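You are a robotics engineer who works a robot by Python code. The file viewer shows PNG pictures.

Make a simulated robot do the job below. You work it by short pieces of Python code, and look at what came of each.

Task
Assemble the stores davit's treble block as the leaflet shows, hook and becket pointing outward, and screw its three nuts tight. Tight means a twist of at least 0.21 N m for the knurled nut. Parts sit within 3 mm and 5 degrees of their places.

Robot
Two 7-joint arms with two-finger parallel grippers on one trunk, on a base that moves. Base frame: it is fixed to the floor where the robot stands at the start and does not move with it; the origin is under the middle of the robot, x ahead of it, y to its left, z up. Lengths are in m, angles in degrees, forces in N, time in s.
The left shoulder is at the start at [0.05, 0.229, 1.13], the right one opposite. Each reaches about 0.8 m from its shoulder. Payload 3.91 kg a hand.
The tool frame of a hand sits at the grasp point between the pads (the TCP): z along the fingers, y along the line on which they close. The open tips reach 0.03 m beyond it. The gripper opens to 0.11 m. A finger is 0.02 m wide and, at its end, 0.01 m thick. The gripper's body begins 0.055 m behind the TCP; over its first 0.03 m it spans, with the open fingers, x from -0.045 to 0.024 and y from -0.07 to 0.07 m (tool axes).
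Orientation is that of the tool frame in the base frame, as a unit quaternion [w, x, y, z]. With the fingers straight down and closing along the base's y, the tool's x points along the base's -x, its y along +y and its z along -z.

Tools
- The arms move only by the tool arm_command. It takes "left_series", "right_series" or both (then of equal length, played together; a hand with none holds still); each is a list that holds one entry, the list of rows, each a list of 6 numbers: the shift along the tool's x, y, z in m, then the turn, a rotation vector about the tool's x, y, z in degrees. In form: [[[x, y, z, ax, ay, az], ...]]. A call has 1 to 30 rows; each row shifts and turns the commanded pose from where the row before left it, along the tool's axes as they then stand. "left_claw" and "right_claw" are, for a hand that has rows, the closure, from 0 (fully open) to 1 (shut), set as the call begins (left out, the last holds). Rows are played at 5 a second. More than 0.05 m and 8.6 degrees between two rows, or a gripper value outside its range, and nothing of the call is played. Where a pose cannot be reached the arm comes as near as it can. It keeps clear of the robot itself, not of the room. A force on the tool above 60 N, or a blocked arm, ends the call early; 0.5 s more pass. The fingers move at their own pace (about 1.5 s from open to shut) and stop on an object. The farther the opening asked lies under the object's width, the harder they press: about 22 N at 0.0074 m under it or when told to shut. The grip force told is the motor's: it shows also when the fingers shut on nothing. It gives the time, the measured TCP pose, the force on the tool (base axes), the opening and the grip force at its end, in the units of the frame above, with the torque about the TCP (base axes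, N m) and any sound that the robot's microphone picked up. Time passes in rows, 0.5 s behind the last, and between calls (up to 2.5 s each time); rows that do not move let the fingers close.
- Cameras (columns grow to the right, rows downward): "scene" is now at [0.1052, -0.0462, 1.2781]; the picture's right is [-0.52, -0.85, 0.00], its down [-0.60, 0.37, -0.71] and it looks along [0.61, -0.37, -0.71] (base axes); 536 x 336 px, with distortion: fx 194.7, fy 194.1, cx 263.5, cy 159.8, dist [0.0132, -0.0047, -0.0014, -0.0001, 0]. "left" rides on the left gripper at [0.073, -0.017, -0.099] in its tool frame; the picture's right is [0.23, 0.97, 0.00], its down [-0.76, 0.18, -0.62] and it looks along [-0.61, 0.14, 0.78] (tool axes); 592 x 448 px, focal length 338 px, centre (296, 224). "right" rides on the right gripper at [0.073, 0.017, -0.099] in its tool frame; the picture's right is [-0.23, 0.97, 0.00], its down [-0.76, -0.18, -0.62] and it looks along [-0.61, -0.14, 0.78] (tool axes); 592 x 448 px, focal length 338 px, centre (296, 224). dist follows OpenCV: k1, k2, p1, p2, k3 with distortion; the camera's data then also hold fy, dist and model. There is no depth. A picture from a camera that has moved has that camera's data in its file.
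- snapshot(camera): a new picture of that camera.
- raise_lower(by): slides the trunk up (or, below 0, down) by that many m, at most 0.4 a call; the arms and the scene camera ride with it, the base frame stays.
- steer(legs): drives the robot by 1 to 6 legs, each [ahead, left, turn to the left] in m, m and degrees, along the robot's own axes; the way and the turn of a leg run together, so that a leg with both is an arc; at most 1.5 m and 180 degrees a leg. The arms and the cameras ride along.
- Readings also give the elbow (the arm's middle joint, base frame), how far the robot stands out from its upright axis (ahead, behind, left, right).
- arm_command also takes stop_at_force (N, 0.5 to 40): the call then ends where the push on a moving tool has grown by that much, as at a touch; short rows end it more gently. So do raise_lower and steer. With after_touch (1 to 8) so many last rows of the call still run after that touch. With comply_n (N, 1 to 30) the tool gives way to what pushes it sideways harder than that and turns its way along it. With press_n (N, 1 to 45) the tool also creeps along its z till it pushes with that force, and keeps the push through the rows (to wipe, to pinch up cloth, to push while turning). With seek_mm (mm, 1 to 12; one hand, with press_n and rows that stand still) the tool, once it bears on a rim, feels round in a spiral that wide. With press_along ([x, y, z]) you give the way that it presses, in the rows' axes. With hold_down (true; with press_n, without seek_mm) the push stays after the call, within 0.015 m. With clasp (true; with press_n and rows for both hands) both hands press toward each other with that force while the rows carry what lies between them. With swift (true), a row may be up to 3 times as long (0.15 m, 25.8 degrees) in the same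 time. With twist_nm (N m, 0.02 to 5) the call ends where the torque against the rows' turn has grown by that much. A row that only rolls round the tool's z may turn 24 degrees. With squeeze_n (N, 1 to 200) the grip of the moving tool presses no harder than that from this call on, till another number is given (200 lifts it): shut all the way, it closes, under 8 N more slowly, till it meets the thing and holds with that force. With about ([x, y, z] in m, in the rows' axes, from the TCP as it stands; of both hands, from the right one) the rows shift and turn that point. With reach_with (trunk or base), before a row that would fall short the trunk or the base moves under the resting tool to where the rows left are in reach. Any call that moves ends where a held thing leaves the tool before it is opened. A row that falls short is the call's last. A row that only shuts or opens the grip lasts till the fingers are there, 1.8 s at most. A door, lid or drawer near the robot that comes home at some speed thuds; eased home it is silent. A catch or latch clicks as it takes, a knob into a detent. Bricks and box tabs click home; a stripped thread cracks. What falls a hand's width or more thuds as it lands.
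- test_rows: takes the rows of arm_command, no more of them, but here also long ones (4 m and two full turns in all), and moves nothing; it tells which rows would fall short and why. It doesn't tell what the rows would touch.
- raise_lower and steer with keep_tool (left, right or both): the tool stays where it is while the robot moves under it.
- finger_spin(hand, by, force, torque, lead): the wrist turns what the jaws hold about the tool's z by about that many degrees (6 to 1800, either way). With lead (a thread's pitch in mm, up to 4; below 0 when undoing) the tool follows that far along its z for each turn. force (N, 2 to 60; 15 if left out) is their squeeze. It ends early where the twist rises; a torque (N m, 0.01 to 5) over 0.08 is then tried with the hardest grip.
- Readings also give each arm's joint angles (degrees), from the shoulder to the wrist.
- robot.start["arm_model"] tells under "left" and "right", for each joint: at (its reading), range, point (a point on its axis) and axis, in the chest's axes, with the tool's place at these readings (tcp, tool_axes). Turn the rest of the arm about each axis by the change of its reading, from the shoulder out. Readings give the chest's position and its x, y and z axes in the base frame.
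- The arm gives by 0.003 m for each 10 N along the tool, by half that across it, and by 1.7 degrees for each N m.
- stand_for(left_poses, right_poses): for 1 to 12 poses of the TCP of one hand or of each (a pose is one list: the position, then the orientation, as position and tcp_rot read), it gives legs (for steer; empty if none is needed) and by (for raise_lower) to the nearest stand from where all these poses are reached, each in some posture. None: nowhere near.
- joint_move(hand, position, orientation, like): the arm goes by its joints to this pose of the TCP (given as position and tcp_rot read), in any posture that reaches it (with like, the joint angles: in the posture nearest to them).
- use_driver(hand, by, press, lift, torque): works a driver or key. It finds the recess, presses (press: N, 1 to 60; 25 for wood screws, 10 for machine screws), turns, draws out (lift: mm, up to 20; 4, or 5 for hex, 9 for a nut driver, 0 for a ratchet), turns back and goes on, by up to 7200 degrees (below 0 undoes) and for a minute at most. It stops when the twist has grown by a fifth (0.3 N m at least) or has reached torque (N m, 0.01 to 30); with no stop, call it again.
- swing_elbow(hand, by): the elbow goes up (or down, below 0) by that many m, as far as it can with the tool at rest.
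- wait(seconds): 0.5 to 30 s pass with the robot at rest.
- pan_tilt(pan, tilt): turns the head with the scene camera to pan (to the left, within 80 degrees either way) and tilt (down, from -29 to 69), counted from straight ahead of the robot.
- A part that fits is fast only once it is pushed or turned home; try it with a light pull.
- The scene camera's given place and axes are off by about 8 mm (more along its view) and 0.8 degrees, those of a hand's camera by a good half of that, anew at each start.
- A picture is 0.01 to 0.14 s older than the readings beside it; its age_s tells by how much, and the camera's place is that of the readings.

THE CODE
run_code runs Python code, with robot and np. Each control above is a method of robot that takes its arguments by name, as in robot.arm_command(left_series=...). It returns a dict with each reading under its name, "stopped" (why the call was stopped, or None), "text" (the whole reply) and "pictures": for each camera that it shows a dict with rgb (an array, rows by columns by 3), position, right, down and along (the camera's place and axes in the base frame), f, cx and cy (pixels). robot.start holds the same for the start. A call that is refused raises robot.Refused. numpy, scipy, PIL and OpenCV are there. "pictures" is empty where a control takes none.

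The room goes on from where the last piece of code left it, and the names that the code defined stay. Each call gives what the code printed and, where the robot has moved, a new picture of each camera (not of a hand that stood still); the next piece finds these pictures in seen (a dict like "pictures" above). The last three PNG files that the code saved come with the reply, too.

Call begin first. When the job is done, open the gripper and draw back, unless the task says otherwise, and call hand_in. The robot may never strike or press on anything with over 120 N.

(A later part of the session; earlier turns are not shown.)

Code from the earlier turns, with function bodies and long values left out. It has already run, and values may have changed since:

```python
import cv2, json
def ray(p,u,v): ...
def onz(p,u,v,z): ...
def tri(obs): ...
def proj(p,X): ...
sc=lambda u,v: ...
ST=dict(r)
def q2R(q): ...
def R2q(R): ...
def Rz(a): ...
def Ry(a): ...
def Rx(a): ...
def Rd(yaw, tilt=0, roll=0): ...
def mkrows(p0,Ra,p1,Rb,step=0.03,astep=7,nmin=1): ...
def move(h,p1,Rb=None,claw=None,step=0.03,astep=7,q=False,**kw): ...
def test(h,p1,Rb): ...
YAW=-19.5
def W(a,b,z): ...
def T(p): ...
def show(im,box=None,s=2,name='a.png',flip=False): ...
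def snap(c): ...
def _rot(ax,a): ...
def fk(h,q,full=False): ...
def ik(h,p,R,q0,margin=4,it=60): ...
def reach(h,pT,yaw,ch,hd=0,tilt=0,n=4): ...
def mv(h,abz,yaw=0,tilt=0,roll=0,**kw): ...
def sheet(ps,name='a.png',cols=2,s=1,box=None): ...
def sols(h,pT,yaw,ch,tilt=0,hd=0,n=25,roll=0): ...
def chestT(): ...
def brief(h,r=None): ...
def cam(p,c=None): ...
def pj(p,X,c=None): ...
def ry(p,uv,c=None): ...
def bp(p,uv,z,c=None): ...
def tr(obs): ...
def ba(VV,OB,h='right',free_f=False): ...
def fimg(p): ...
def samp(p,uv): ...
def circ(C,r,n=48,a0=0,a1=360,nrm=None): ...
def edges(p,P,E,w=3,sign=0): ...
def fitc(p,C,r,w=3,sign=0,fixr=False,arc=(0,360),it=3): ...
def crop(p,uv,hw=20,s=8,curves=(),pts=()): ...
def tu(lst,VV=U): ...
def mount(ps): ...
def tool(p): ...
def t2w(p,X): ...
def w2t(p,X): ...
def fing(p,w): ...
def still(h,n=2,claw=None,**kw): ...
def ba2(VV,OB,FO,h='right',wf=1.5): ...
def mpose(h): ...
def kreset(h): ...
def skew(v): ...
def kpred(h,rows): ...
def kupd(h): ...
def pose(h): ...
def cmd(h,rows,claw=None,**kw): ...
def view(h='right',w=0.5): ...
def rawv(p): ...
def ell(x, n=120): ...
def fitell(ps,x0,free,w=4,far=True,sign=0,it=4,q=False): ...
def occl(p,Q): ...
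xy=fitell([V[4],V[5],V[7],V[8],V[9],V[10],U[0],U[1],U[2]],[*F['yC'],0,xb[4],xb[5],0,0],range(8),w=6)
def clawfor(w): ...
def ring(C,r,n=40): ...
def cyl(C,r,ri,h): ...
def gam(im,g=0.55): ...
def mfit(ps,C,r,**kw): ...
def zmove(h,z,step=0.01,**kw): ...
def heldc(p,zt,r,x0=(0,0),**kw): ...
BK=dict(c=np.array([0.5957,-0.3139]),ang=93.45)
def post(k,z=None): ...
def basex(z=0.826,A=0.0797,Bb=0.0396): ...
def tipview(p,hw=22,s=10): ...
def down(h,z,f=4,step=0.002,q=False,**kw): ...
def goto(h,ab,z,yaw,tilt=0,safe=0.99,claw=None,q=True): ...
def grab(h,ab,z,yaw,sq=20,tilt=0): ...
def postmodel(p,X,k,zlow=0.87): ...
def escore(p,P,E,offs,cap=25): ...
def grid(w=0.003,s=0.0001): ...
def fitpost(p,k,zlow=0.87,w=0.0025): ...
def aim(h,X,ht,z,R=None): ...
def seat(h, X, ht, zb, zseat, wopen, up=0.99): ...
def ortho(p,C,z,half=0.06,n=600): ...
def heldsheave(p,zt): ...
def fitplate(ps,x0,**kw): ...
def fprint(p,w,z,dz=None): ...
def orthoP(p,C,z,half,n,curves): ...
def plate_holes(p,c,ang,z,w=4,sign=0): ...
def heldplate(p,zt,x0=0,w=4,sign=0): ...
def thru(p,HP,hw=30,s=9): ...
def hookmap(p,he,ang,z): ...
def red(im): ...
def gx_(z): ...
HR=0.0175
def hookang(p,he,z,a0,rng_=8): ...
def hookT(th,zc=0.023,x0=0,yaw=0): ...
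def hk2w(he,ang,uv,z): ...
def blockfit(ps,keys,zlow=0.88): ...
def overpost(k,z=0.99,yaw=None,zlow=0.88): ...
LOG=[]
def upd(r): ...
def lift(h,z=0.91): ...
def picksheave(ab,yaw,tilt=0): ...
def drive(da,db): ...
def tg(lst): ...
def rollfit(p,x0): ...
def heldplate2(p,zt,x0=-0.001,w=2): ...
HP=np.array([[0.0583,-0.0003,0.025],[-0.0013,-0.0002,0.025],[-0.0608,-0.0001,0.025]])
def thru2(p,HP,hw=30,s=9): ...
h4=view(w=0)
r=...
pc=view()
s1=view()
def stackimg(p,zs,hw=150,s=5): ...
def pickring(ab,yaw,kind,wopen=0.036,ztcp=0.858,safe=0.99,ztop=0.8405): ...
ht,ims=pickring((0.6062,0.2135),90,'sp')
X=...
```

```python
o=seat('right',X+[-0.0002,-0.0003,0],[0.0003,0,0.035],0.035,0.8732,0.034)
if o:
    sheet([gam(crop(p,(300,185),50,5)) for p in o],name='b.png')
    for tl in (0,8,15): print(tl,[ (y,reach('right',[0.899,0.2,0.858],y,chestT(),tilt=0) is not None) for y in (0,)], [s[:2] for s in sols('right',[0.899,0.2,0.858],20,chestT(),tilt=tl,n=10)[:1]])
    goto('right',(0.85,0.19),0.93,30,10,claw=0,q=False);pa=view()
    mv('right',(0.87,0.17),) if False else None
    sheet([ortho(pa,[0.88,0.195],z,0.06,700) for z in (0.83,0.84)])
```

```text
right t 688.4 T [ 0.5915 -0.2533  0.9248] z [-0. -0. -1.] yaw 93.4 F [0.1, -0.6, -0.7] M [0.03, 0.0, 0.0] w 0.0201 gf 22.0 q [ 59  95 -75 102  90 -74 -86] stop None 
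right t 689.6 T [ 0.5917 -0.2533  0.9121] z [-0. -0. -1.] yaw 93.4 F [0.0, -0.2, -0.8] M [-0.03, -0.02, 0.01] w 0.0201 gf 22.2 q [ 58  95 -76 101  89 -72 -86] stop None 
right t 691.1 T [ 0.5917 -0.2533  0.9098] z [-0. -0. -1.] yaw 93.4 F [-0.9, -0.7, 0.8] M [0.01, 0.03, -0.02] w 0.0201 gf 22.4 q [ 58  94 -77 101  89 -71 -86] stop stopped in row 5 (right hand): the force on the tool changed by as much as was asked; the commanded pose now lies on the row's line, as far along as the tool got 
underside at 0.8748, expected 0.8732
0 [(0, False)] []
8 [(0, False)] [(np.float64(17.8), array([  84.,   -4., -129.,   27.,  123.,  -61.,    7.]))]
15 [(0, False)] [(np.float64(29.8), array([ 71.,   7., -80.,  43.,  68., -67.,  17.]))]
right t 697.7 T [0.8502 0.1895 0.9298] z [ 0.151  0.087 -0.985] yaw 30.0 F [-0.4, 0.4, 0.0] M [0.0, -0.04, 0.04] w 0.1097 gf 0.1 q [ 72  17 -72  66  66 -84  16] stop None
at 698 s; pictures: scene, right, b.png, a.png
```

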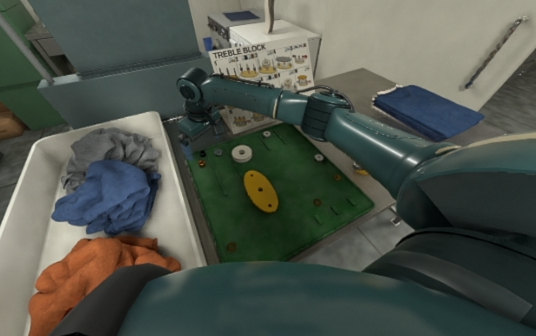

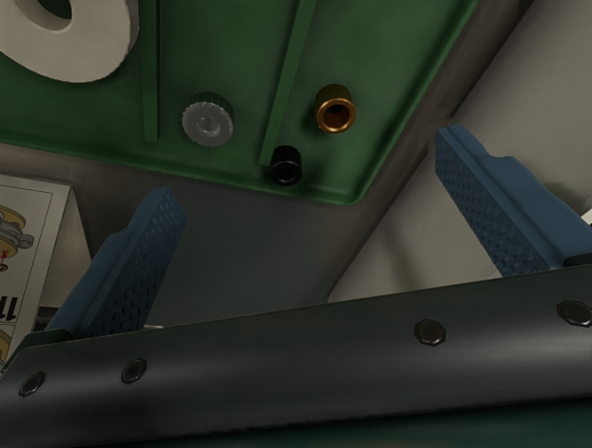

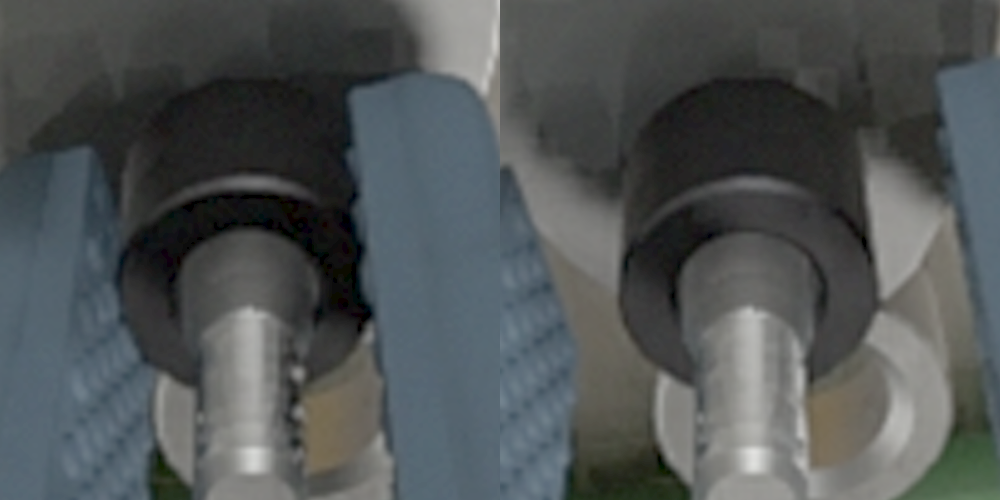

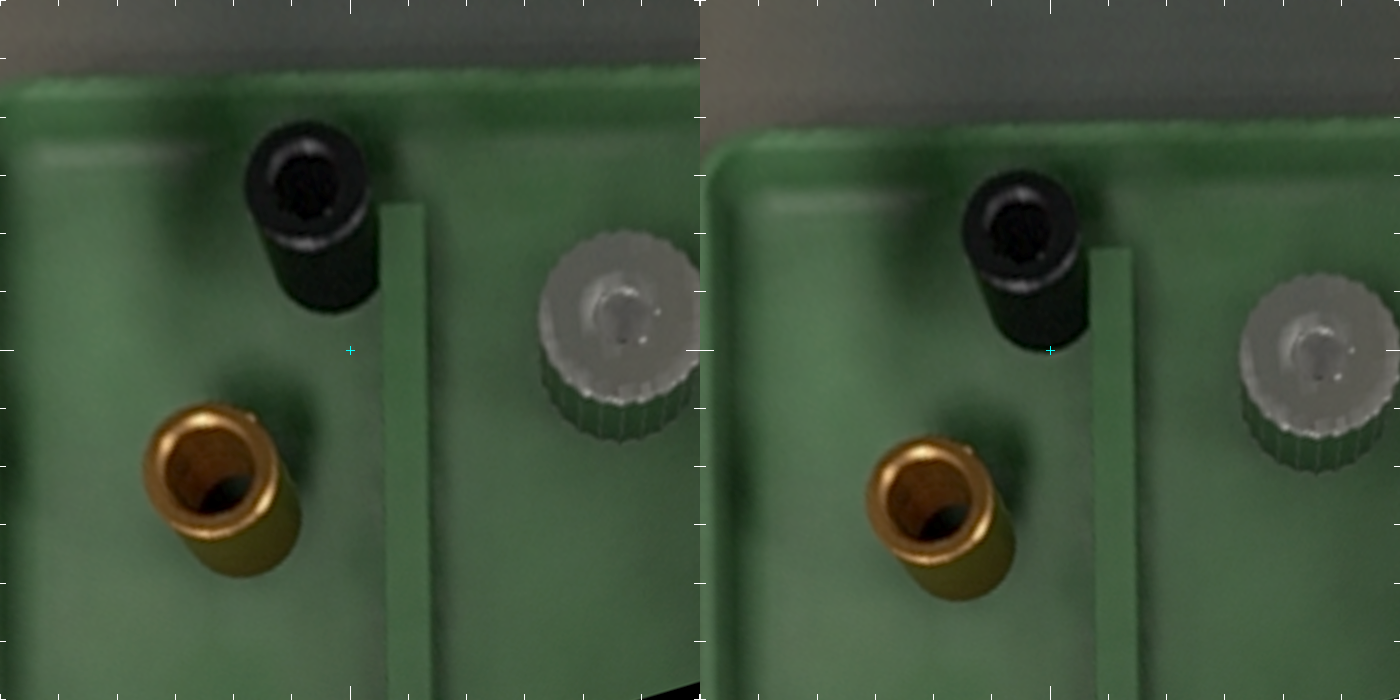

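```python
mv('right',(0.75,0.05,1.03),30,0,q=True)
r=upd(robot.steer(legs=[[0,0,8]]));upd(robot.wait(seconds=1));kreset('right');kreset('left');print(r['stopped'],chestT(),ST['robot x, y, heading'])
mv('right',(0.80,0.12,0.99),60,0,claw=clawfor(0.034))
r=test('right',W(0.8998,0.2,0.862),Rd(YAW+70))
```

```text
None [0.2582 0.2699 1.1896] [0.3342, 0.1691, -11.4]
right t 703.5 T [0.8001 0.1198 0.9898] z [-0.    -0.002 -1.   ] yaw 60.0 F [0.5, 0.4, -0.3] M [0.02, 0.0, 0.03] w 0.034 gf 0.0 q [  75   41  -70   88   79 -100   -8] stop None 
every row is in reach
at 704 s; pictures: scene, right, left
```

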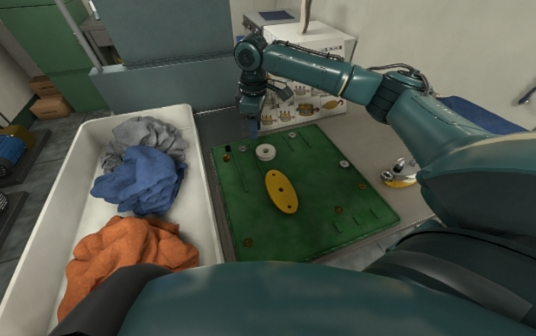

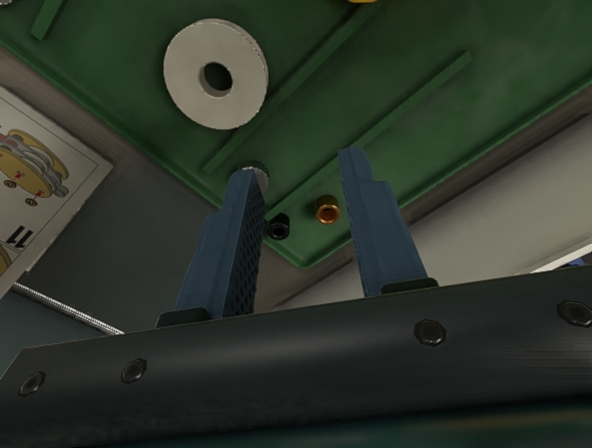

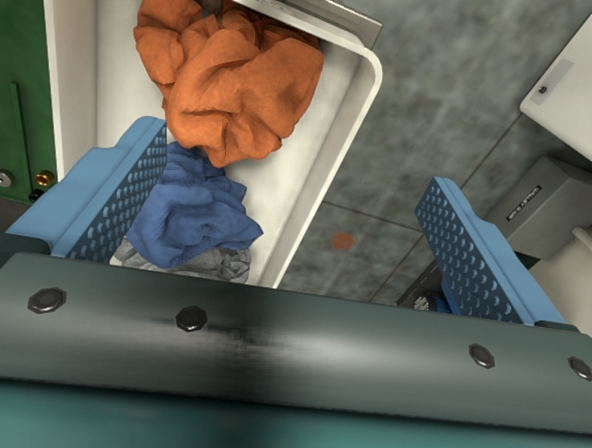

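```python
ht,ims=pickring((0.8996,0.2),80,'sp',wopen=0.031,ztcp=0.861,ztop=0.8395)
if ht is not None:
    mv('right',(0.85,0.15,1.0),85,q=True)
    X,im=overpost('R',zlow=0.885);sheet(ims+[im],cols=3,s=1.2);brief('right')
```

```text
found (array([0.8994, 0.1997, 0.8395]), np.float64(0.005653775181570685), 0.640625)
right t 709.4 T [0.8994 0.1997 0.8657] z [ 0.  0. -1.] yaw 80.0 F [0.3, -0.4, 1.2] M [-0.03, 0.0, -0.02] w 0.0307 gf 0.1 q [ 72   9 -75  34  70 -82 -49] stop stopped in row 6 (right hand): the force on the tool changed by as much as was asked; the commanded pose now lies on the row's line, as far along as the tool got
at 709 s; pictures: scene, right, a.png
```

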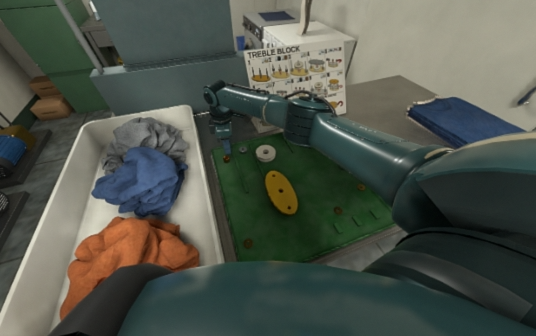

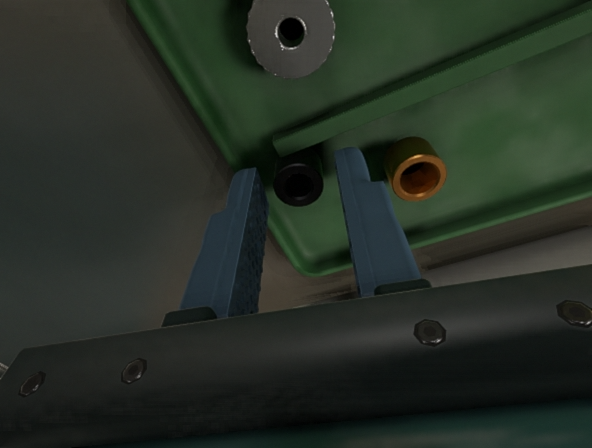

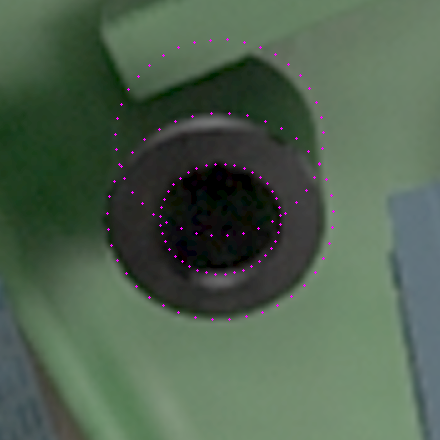

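```python
zmove('right',0.90,q=True);mv('right',(0.88,0.17,0.97),80,q=True)
ht,ims=pickring((0.8994,0.1997),0,'sp',wopen=0.031,ztcp=0.8615,ztop=0.8395,safe=0.97)
if ht is not None:
    mv('right',(0.89,0.19,1.0),0,q=True)
    X,im=overpost('R',zlow=0.885);sheet(ims+[im],cols=3,s=1.2);brief('right')
```

```text
found (array([0.9006, 0.1997, 0.8395]), np.float64(0.005660464206088762), 0.8125)
right t 719.7 T [0.9007 0.1998 0.8616] z [ 0.  0. -1.] yaw 0.0 F [-0.2, -0.5, 0.0] M [0.0, 0.01, 0.01] w 0.0187 gf 22.4 q [ 70   8 -66  32  62 -84  30] stop None 
right t 723.7 T [0.9008 0.1997 0.9067] z [ 0.001 -0.    -1.   ] yaw -0.0 F [-0.4, 0.7, 0.2] M [0.0, -0.02, 0.0] w 0.0 gf 16.9 q [ 73  11 -64  39  62 -90  32] stop stopped in row 7 (right hand): the held thing left the tool; the commanded pose is now the measured one 
LOST
at 724 s; pictures: scene, right
```

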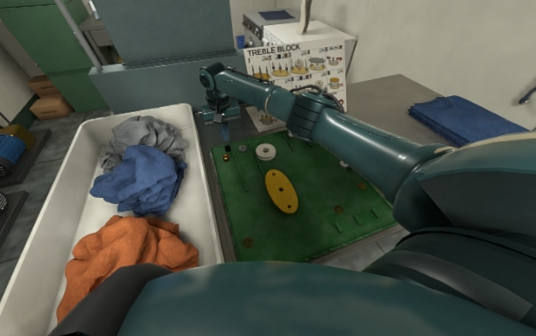

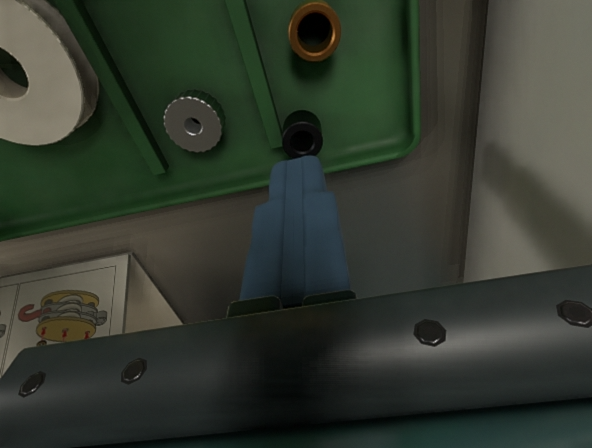

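```python
for c,s,t in LOG[-7:]:
    print(c,s,[l for l in t.split('\n') if l.startswith('right_') and any(k in l for k in('position','force','width'))])
pz=view();print(fitc(pz,[0.9006,0.1997,0.8395],.0056,5))
show(gam(crop(pz,(300,130),50,7)))
```

```text
716.4 None ['right_position: [0.9141, -0.1119, 0.8908]', 'right_wrist_force: [-0.5, 0.6, 0.2]', 'right_mean force: [-0.19, 0.02, -0.1]', 'right_grip_width: 0.0307', 'right_grip_force: 0.0']
717.0 None ['right_position: [0.9158, -0.1109, 0.8912]', 'right_wrist_force: [-0.7, 0.3, 0.0]', 'right_grip_width: 0.0307', 'right_grip_force: 0.0']
718.5 None ['right_position: [0.9163, -0.1134, 0.8619]', 'right_wrist_force: [0.4, 0.1, 0.2]', 'right_grip_width: 0.0307', 'right_grip_force: 0.1']
719.7 None ['right_position: [0.9163, -0.1132, 0.862]', 'right_wrist_force: [-0.2, -0.5, 0.0]', 'right_mean force: [-0.02, 0.11, 0.34]', 'right_grip_width: 0.0187', 'right_grip_force: 22.4']
720.0 None ['right_position: [0.9163, -0.1133, 0.862]', 'right_wrist_force: [0.3, 0.3, 0.6]', 'right_mean force: [-0.08, 0.38, 0.44]', 'right_grip_width: 0.0187', 'right_grip_force: 21.8']
721.7 None ['right_position: [0.9164, -0.1135, 0.8717]', 'right_wrist_force: [1.2, 0.1, 0.1]', 'right_grip_width: 0.0187', 'right_grip_force: 21.6']
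723.7 stopped in row 7 (right hand): the held thing left the tool; the commanded pose is now the measured one ['right_position: [0.9149, -0.1128, 0.9067]', 'right_wrist_force: [-0.4, 0.7, 0.2]', 'right_grip_width: 0.0', 'right_grip_force: 16.9']
(array([0.9009, 0.2007, 0.8395]), np.float64(0.005755541897074566), 0.921875)
at 724 s; pictures: scene, a.png
```

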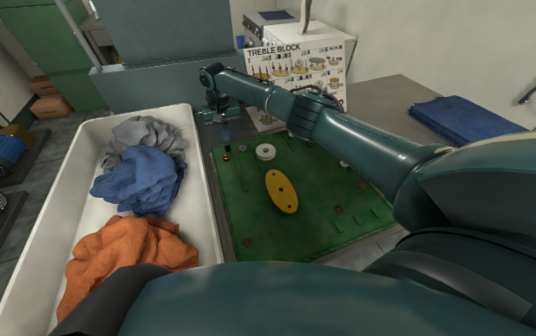

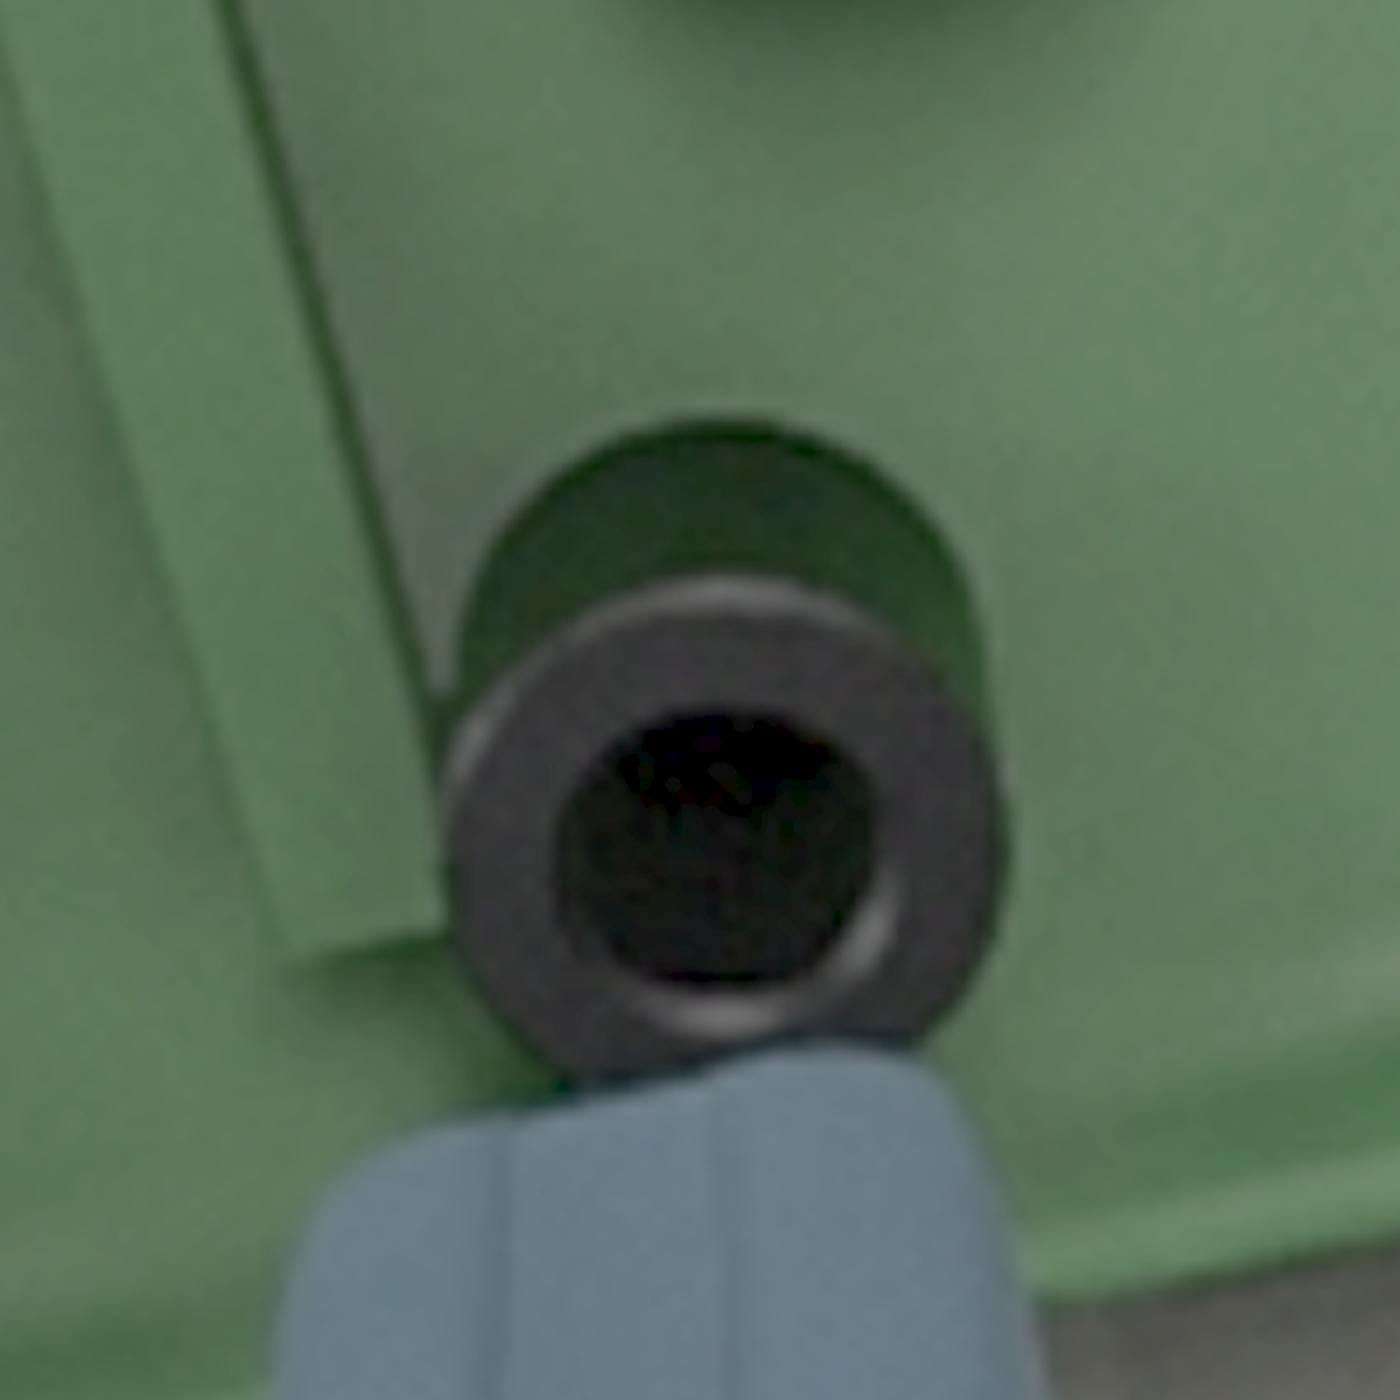

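```python
kreset('right')
def grab(h,ab,z,yaw,sq=200,tilt=0):
    mv(h,(ab[0],ab[1],pose(h)[0][2]),yaw,tilt,q=True)
    r=down(h,z,f=4,step=0.004,q=True)
    if r['stopped']: brief(h);return False
    still(h,4,1.0,squeeze_n=sq);brief(h);return True
def lift(h,z=0.91):
    w0=ST[h+'_grip_width']
    for rows in ([[0,0,-0.001,0,0,0]]*4+[[0]*6]*5,[[0,0,-0.002,0,0,0]]*4+[[0]*6]*4,[[0,0,-0.003,0,0,0]]*5+[[0]*6]*2):
        cmd(h,rows)
        if ST[h+'_grip_width']<w0-0.002 or ST['stopped']: brief(h);print('LOST');kreset(h);return False
    zmove(h,z,step=0.005,q=True)
    if ST[h+'_grip_width']<w0-0.002: brief(h);print('LOST');kreset(h);return False
    return True
still('right',2,clawfor(0.031),squeeze_n=200)
ht,ims=pickring((0.9009,0.2005),0,'sp',wopen=0.031,ztcp=0.8612,ztop=0.8395,safe=0.90)
if ht is not None:
    mv('right',(0.89,0.19,1.0),0,q=True,step=0.015)
    X,im=overpost('R',zlow=0.885);sheet(ims+[im],cols=3,s=1.2);brief('right')
```

```text
found (array([0.9003, 0.1991, 0.8395]), np.float64(0.005730810230471204), 0.859375)
right t 730.6 T [0.8999 0.1991 0.8612] z [-0.001  0.001 -1.   ] yaw -0.0 F [0.1, 0.4, 2.3] M [-0.06, 0.03, -0.02] w 0.0187 gf 21.7 q [ 70   8 -64  33  61 -85  30] stop None 
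held (array([-0.0002, -0.0001,  0.0217]), np.float64(0.005419555157559546), 0.421875)
post R [ 0.5985 -0.374   0.9167] [-0.7 -1.   0. ]
right t 743.8 T [ 0.5988 -0.3726  0.9907] z [-0.001 -0.001 -1.   ] yaw 93.4 F [0.4, -0.1, 0.1] M [0.0, 0.01, -0.02] w 0.0187 gf 22.1 q [  49  108  -66   79  105  -78 -113] stop None
at 744 s; pictures: scene, right, a.png
```

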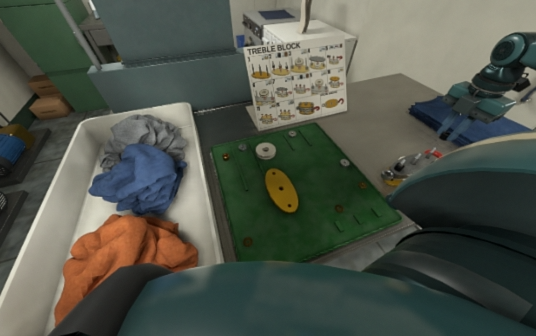

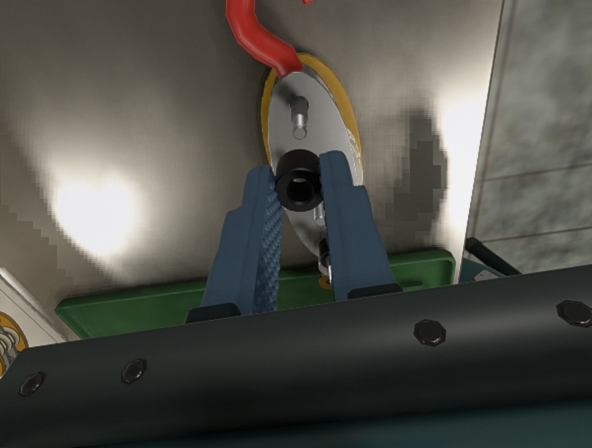

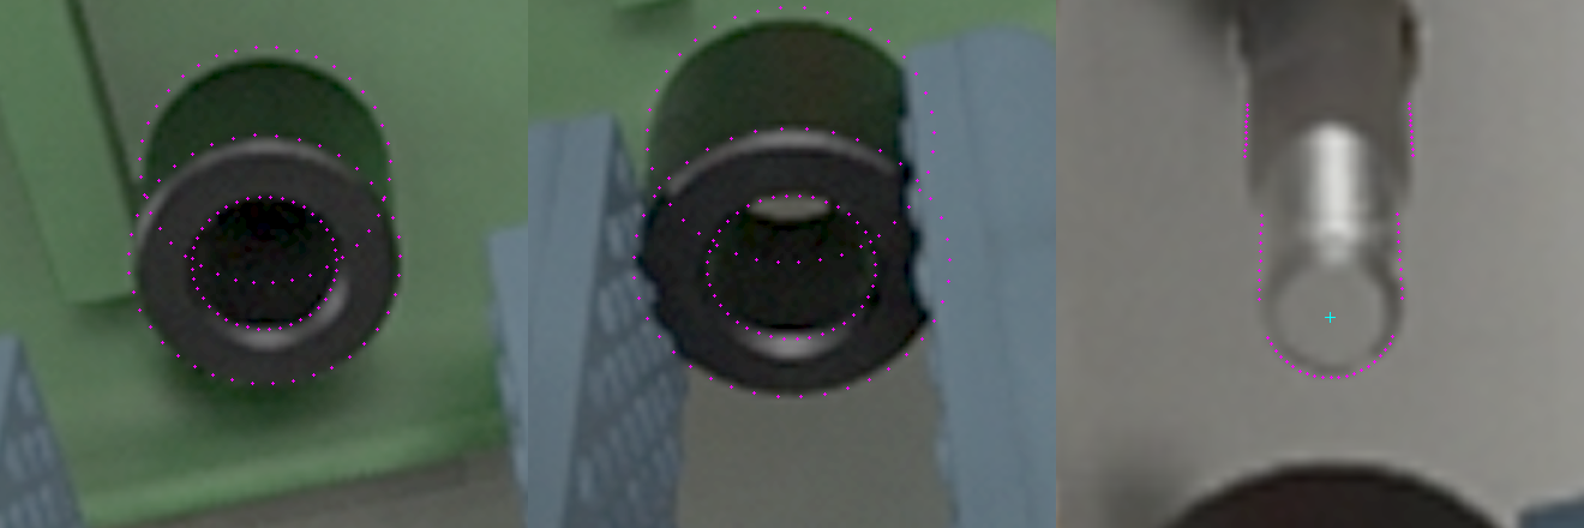

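```python
o=seat('right',X,[-0.0002,-0.0001,0.038],0.038,0.874,0.034)
if o:
    sheet([gam(crop(p,(300,185),50,5)) for p in o],name='b.png')
    ht,ims=pickring((0.8535,0.2158),90,'bush',wopen=0.036,ztcp=0.857,ztop=0.8395)
    if ht is not None:
        zmove('right',1.0,step=0.015,q=True)
        X,im=overpost('C',zlow=0.885);sheet(ims+[im],cols=3,s=1.2);brief('right')
```

```text
right t 748.3 T [ 0.5983 -0.3743  0.928 ] z [-0.001 -0.001 -1.   ] yaw 93.3 F [0.6, 0.8, -0.7] M [0.01, -0.03, -0.01] w 0.0187 gf 22.1 q [  47  104  -74   77  106  -68 -114] stop None 
right t 749.5 T [ 0.5986 -0.3742  0.916 ] z [-0.001 -0.002 -1.   ] yaw 93.4 F [-0.6, -0.1, 0.0] M [0.0, 0.0, 0.01] w 0.0187 gf 21.7 q [  46  103  -75   77  107  -66 -114] stop None 
right t 751.4 T [ 0.5986 -0.3742  0.9139] z [-0.001 -0.002 -1.   ] yaw 93.4 F [0.2, 0.1, 1.1] M [-0.01, -0.03, -0.01] w 0.0187 gf 22.1 q [  46  103  -75   77  107  -65 -114] stop stopped in row 7 (right hand): the force on the tool changed by as much as was asked; the commanded pose now lies on the row's line, as far along as the tool got 
underside at 0.8759, expected 0.8740
found (array([0.8549, 0.2167, 0.8395]), np.float64(0.00741119024667169), 1.0)
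right t 763.8 T [0.8548 0.2171 0.857 ] z [ 0.     0.001 -1.   ] yaw 90.0 F [-0.6, 0.5, 0.1] M [0.0, 0.0, 0.04] w 0.021 gf 21.6 q [ 66  16 -68  56  62 -88 -46] stop None 
held (array([ 0.0005, -0.0005,  0.0175]), np.float64(0.007196973926005352), 0.515625)
post C [ 0.5957 -0.3127  0.9167] [0.  0.9 0. ]
right t 776.8 T [ 0.5957 -0.3136  0.9898] z [ 0.001 -0.    -1.   ] yaw 93.4 F [-0.1, 0.9, -0.9] M [0.01, 0.01, -0.03] w 0.0202 gf 22.2 q [  56  111  -70   94  101  -76 -101] stop None
at 777 s; pictures: scene, right, b.png, a.png
```

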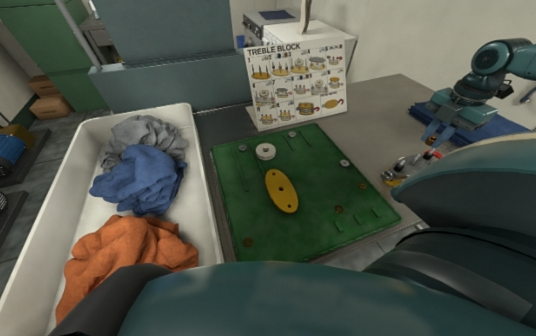

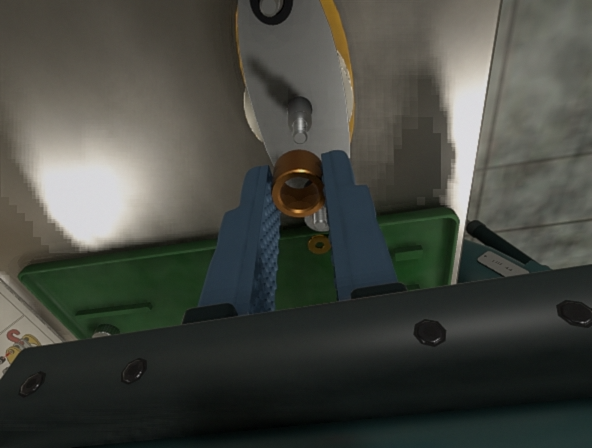

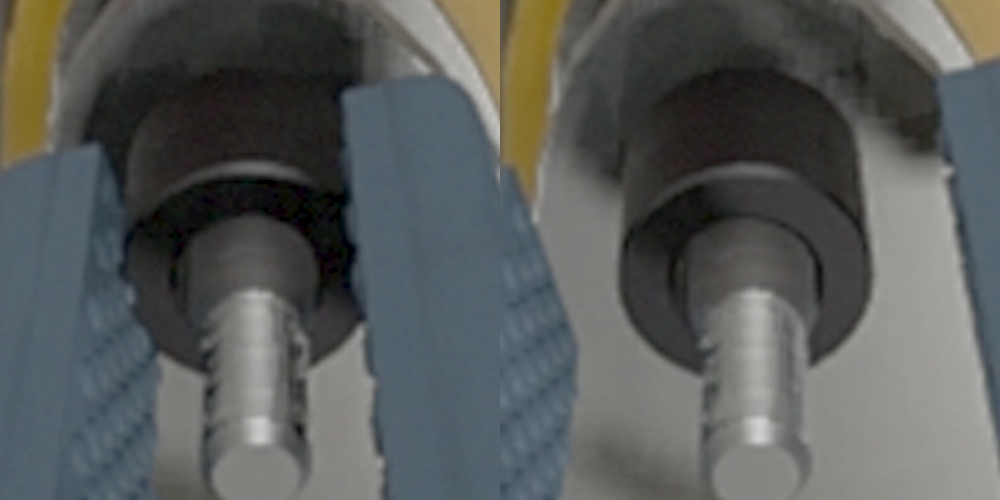

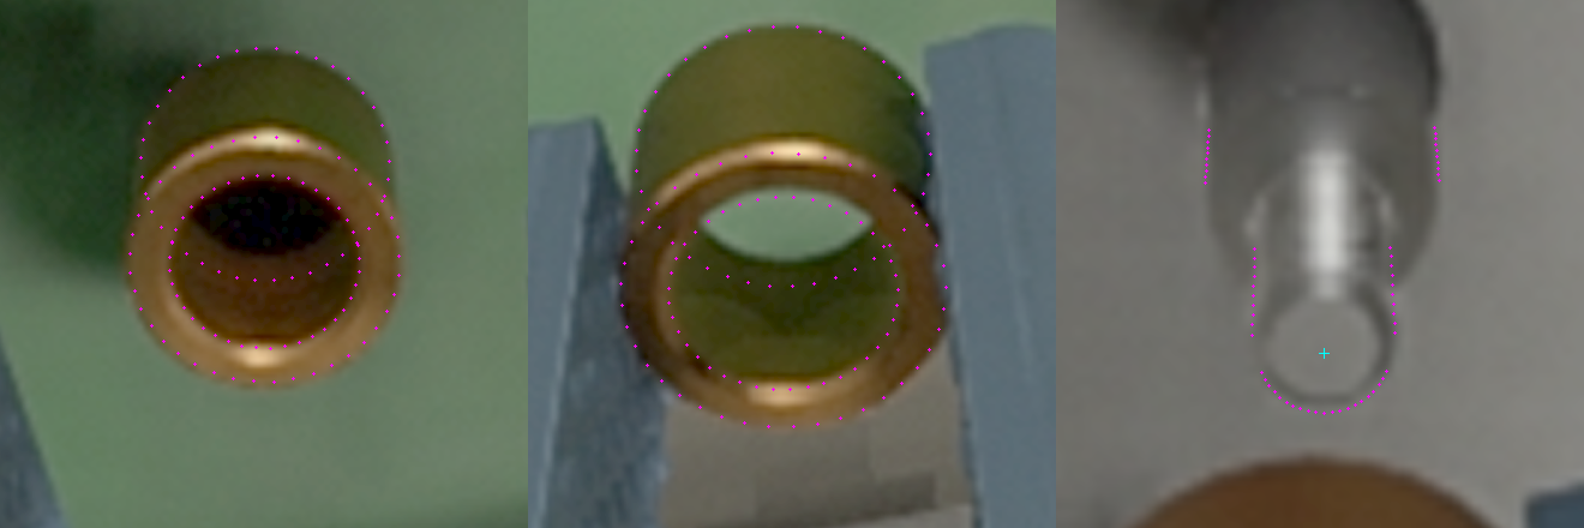

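```python
h2=view(w=0);hc=heldc(h2,0.0175,.0074,sign=1);print(hc)
im0=gam(crop(h2,(300,185),50,5,cyl(t2w(h2,hc[0]),.0107,.0074,HR)))
o=seat('right',X+[-0.0002,-0.0003,0],[hc[0][0],hc[0][1],0.035],0.035,0.874,0.036)
sheet([im0]+([gam(crop(p,(300,185),50,5)) for p in o] if o else []),cols=3)
```

```text
(array([ 0.0006, -0.0006,  0.0175]), np.float64(0.007150326478586614), 0.625)
right t 781.3 T [ 0.5946 -0.3124  0.9248] z [ 0.001 -0.    -1.   ] yaw 93.4 F [0.5, -0.7, -0.3] M [0.0, -0.02, 0.03] w 0.0202 gf 21.8 q [  53  108  -78   93  100  -66 -101] stop None 
right t 782.4 T [ 0.5947 -0.3124  0.9132] z [ 0.001 -0.    -1.   ] yaw 93.4 F [-0.4, -0.4, -0.1] M [-0.01, 0.02, 0.0] w 0.0202 gf 22.0 q [  52  107  -80   93  100  -64 -101] stop None 
right t 785.0 T [ 0.5947 -0.3124  0.9074] z [ 0.001 -0.    -1.   ] yaw 93.4 F [0.6, 0.5, 0.7] M [0.0, -0.05, -0.02] w 0.0202 gf 21.4 q [  52  106  -80   92  100  -63 -101] stop stopped in row 9 (right hand): the force on the tool changed by as much as was asked; the commanded pose now lies on the row's line, as far along as the tool got 
underside at 0.8724, expected 0.8740
at 787 s; pictures: scene, right, a.png
```

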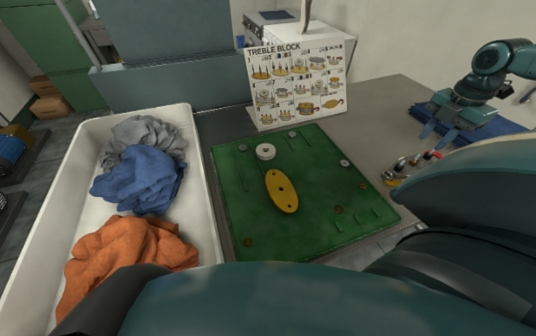

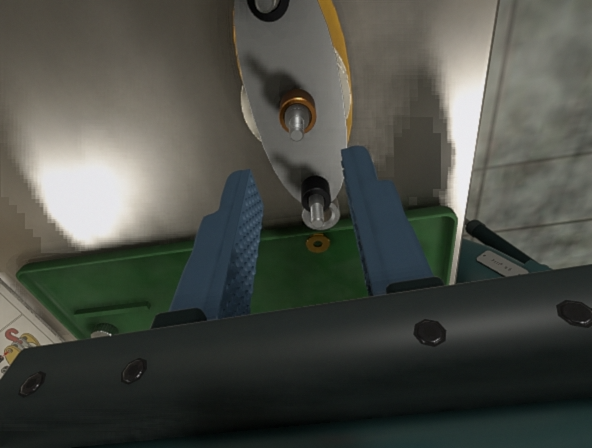

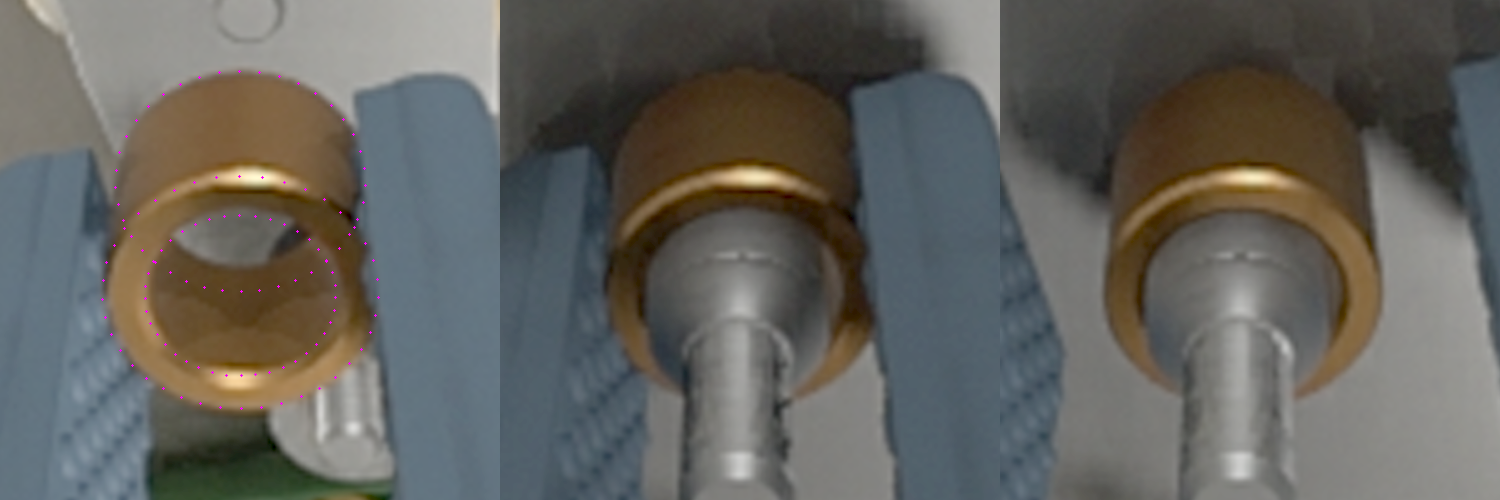

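```python
o=picksheave((0.837,0.0765),90)
if o:
    ht,im1=o;goto('right',post('C')[:2],0.99,BK['ang'])
    aim('right',post('C'),ht,0.955);r=down('right',0.930,step=0.004);h3=view();X3,im3=fitpost(h3,'C',0.90);print(X3,w2t(h3,X3),heldc(h3,ht[2],.0113,sign=1))
    sheet([cv2.resize(im1,(440,440)),im3],s=1.4)
```

```text
ell [0.8372 0.0754 0.8398] ang 0.00 A,B [0.0346 0.0346] tilt [0. 0.] n 77 med 0.11
(array([0.8372, 0.0753, 0.8398]), np.float64(0.011181554631398282), 0.984375)
right t 796.7 T [0.8373 0.0755 0.8555] z [ 0.  0. -1.] yaw 90.0 F [-0.1, 0.0, -0.7] M [0.0, -0.02, 0.02] w 0.068 gf 21.3 q [ 60  38 -65  72  66 -88 -53] stop None 
outer [ 0.0007 -0.0003  0.016 ] hole (array([ 0.0012, -0.0001,  0.016 ]), np.float64(0.011301217289134403), 0.78125)
right t 810.7 T [ 0.5954 -0.3124  0.9299] z [ 0.  0. -1.] yaw 93.4 F [0.2, 0.0, -0.1] M [-0.01, 0.0, 0.0] w 0.068 gf 21.3 q [  51  108  -76   93  101  -66 -101] stop None 
[ 0.5948 -0.314   0.9167] [0.0015 0.0007 0.0132] (array([ 0.001, -0.   ,  0.016]), np.float64(0.011158690015145118), 1.0)
at 811 s; pictures: scene, right, a.png
```

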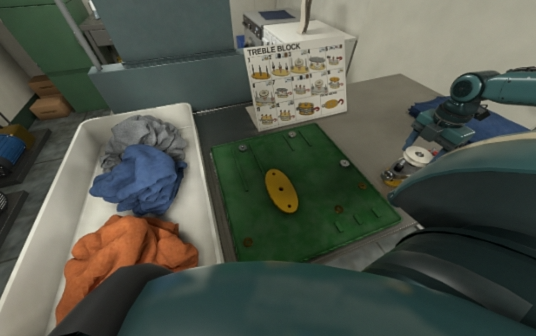

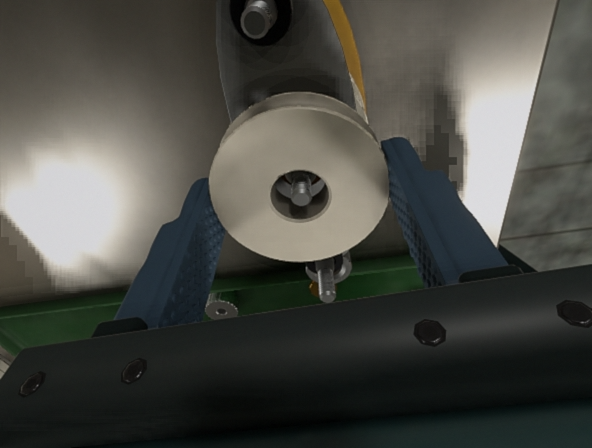

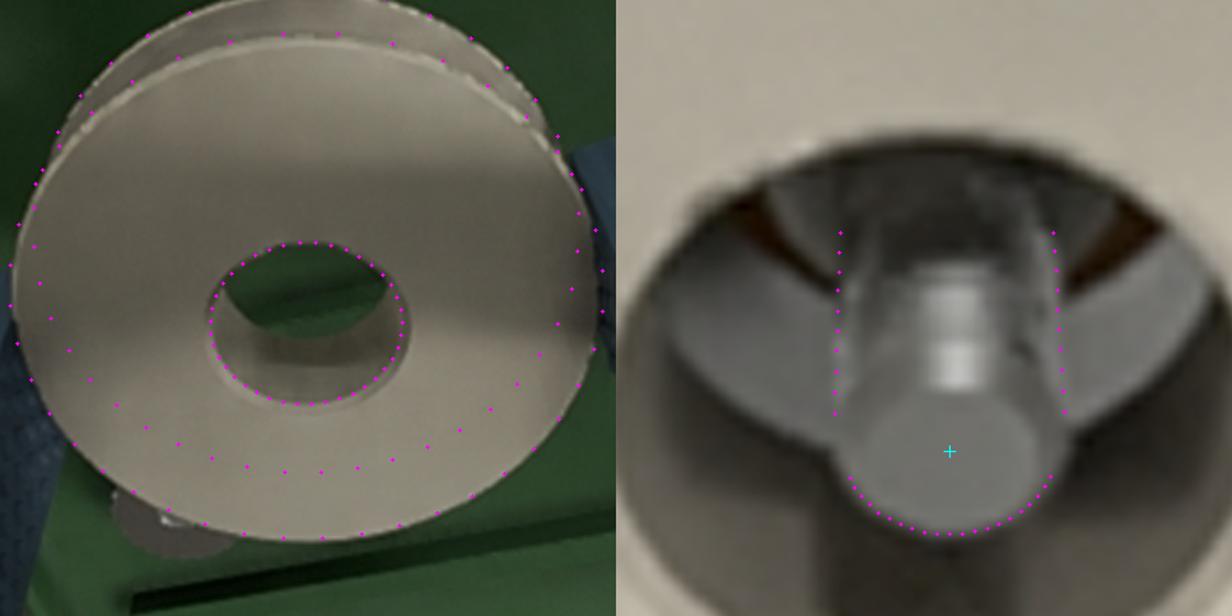

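```python
cmd('right',[[0.0006,0.0007,0,0,0,0]]);zb=0.0328
r=down('right',0.8735+zb-0.004,f=3,step=0.001)
z=pose('right')[0][2]-zb;print('underside',z);h5=view(w=0)
if abs(z-0.8738)<0.003:
    still('right',2,clawfor(0.086));h6=view(w=0);zmove('right',0.99,step=0.015,q=True)
    sheet([gam(crop(p,(300,185),70,4)) for p in (h5,h6)],name='b.png')
    Y=[]
    for ab,z,yaw in (((0.666,0.06),0.95,90),((0.65,0.085),0.95,0),((0.68,0.11),0.96,-70),((0.70,0.08),0.95,160)):
        goto('right',ab,z,yaw,safe=0.99 if not Y else 0.95,claw=0,q=False);Y.append(view())
    xy2=fitell(Y,xy,range(8),w=5)
    sheet([gam(crop(p,pj(p,xy2[:3]),140,2.2,[ell(xy2)[0]]),.7) for p in Y])
```

```text
right t 817.6 T [ 0.5948 -0.3131  0.906 ] z [ 0.  0. -1.] yaw 93.4 F [-0.4, -0.5, 0.1] M [-0.02, 0.03, -0.04] w 0.0679 gf 21.8 q [  50  106  -79   92  101  -62 -101] stop stopped in row 27 (right hand): the force on the tool changed by as much as was asked; the commanded pose now lies on the row's line, as far along as the tool got 
underside 0.8732
right t 823.2 T [0.6661 0.0601 0.9499] z [ 0. -0. -1.] yaw 90.0 F [-0.3, -0.8, 1.1] M [0.02, 0.03, -0.01] w 0.1096 gf 0.0 q [ 53  62 -56 122  76 -99 -28] stop None 
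right t 826.5 T [0.6501 0.0851 0.9504] z [-0.001  0.    -1.   ] yaw -0.0 F [0.8, 0.0, 0.5] M [-0.01, 0.01, -0.03] w 0.1096 gf 0.0 q [  49   57  -52  125   73 -103   67] stop None 
right t 829.3 T [0.6799 0.1098 0.96  ] z [-0. -0. -1.] yaw -70.0 F [0.2, 0.1, -0.2] M [-0.06, -0.02, -0.01] w 0.1096 gf 0.0 q [  56   51  -56  118   74 -105  137] stop None 
right t 837.0 T [0.7002 0.08   0.95  ] z [-0.001  0.    -1.   ] yaw 160.0 F [0.0, 0.3, -0.3] M [0.0, 0.01, 0.03] w 0.1096 gf 0.0 q [ 66  58 -70 114  79 -94 -98] stop None 
ell [0.6665 0.0875 0.8351] ang 0.43 A,B [0.0798 0.0397] tilt [ 5.3778 -2.3129] n 320 med 0.42
at 838 s; pictures: scene, right, b.png, a.png
```

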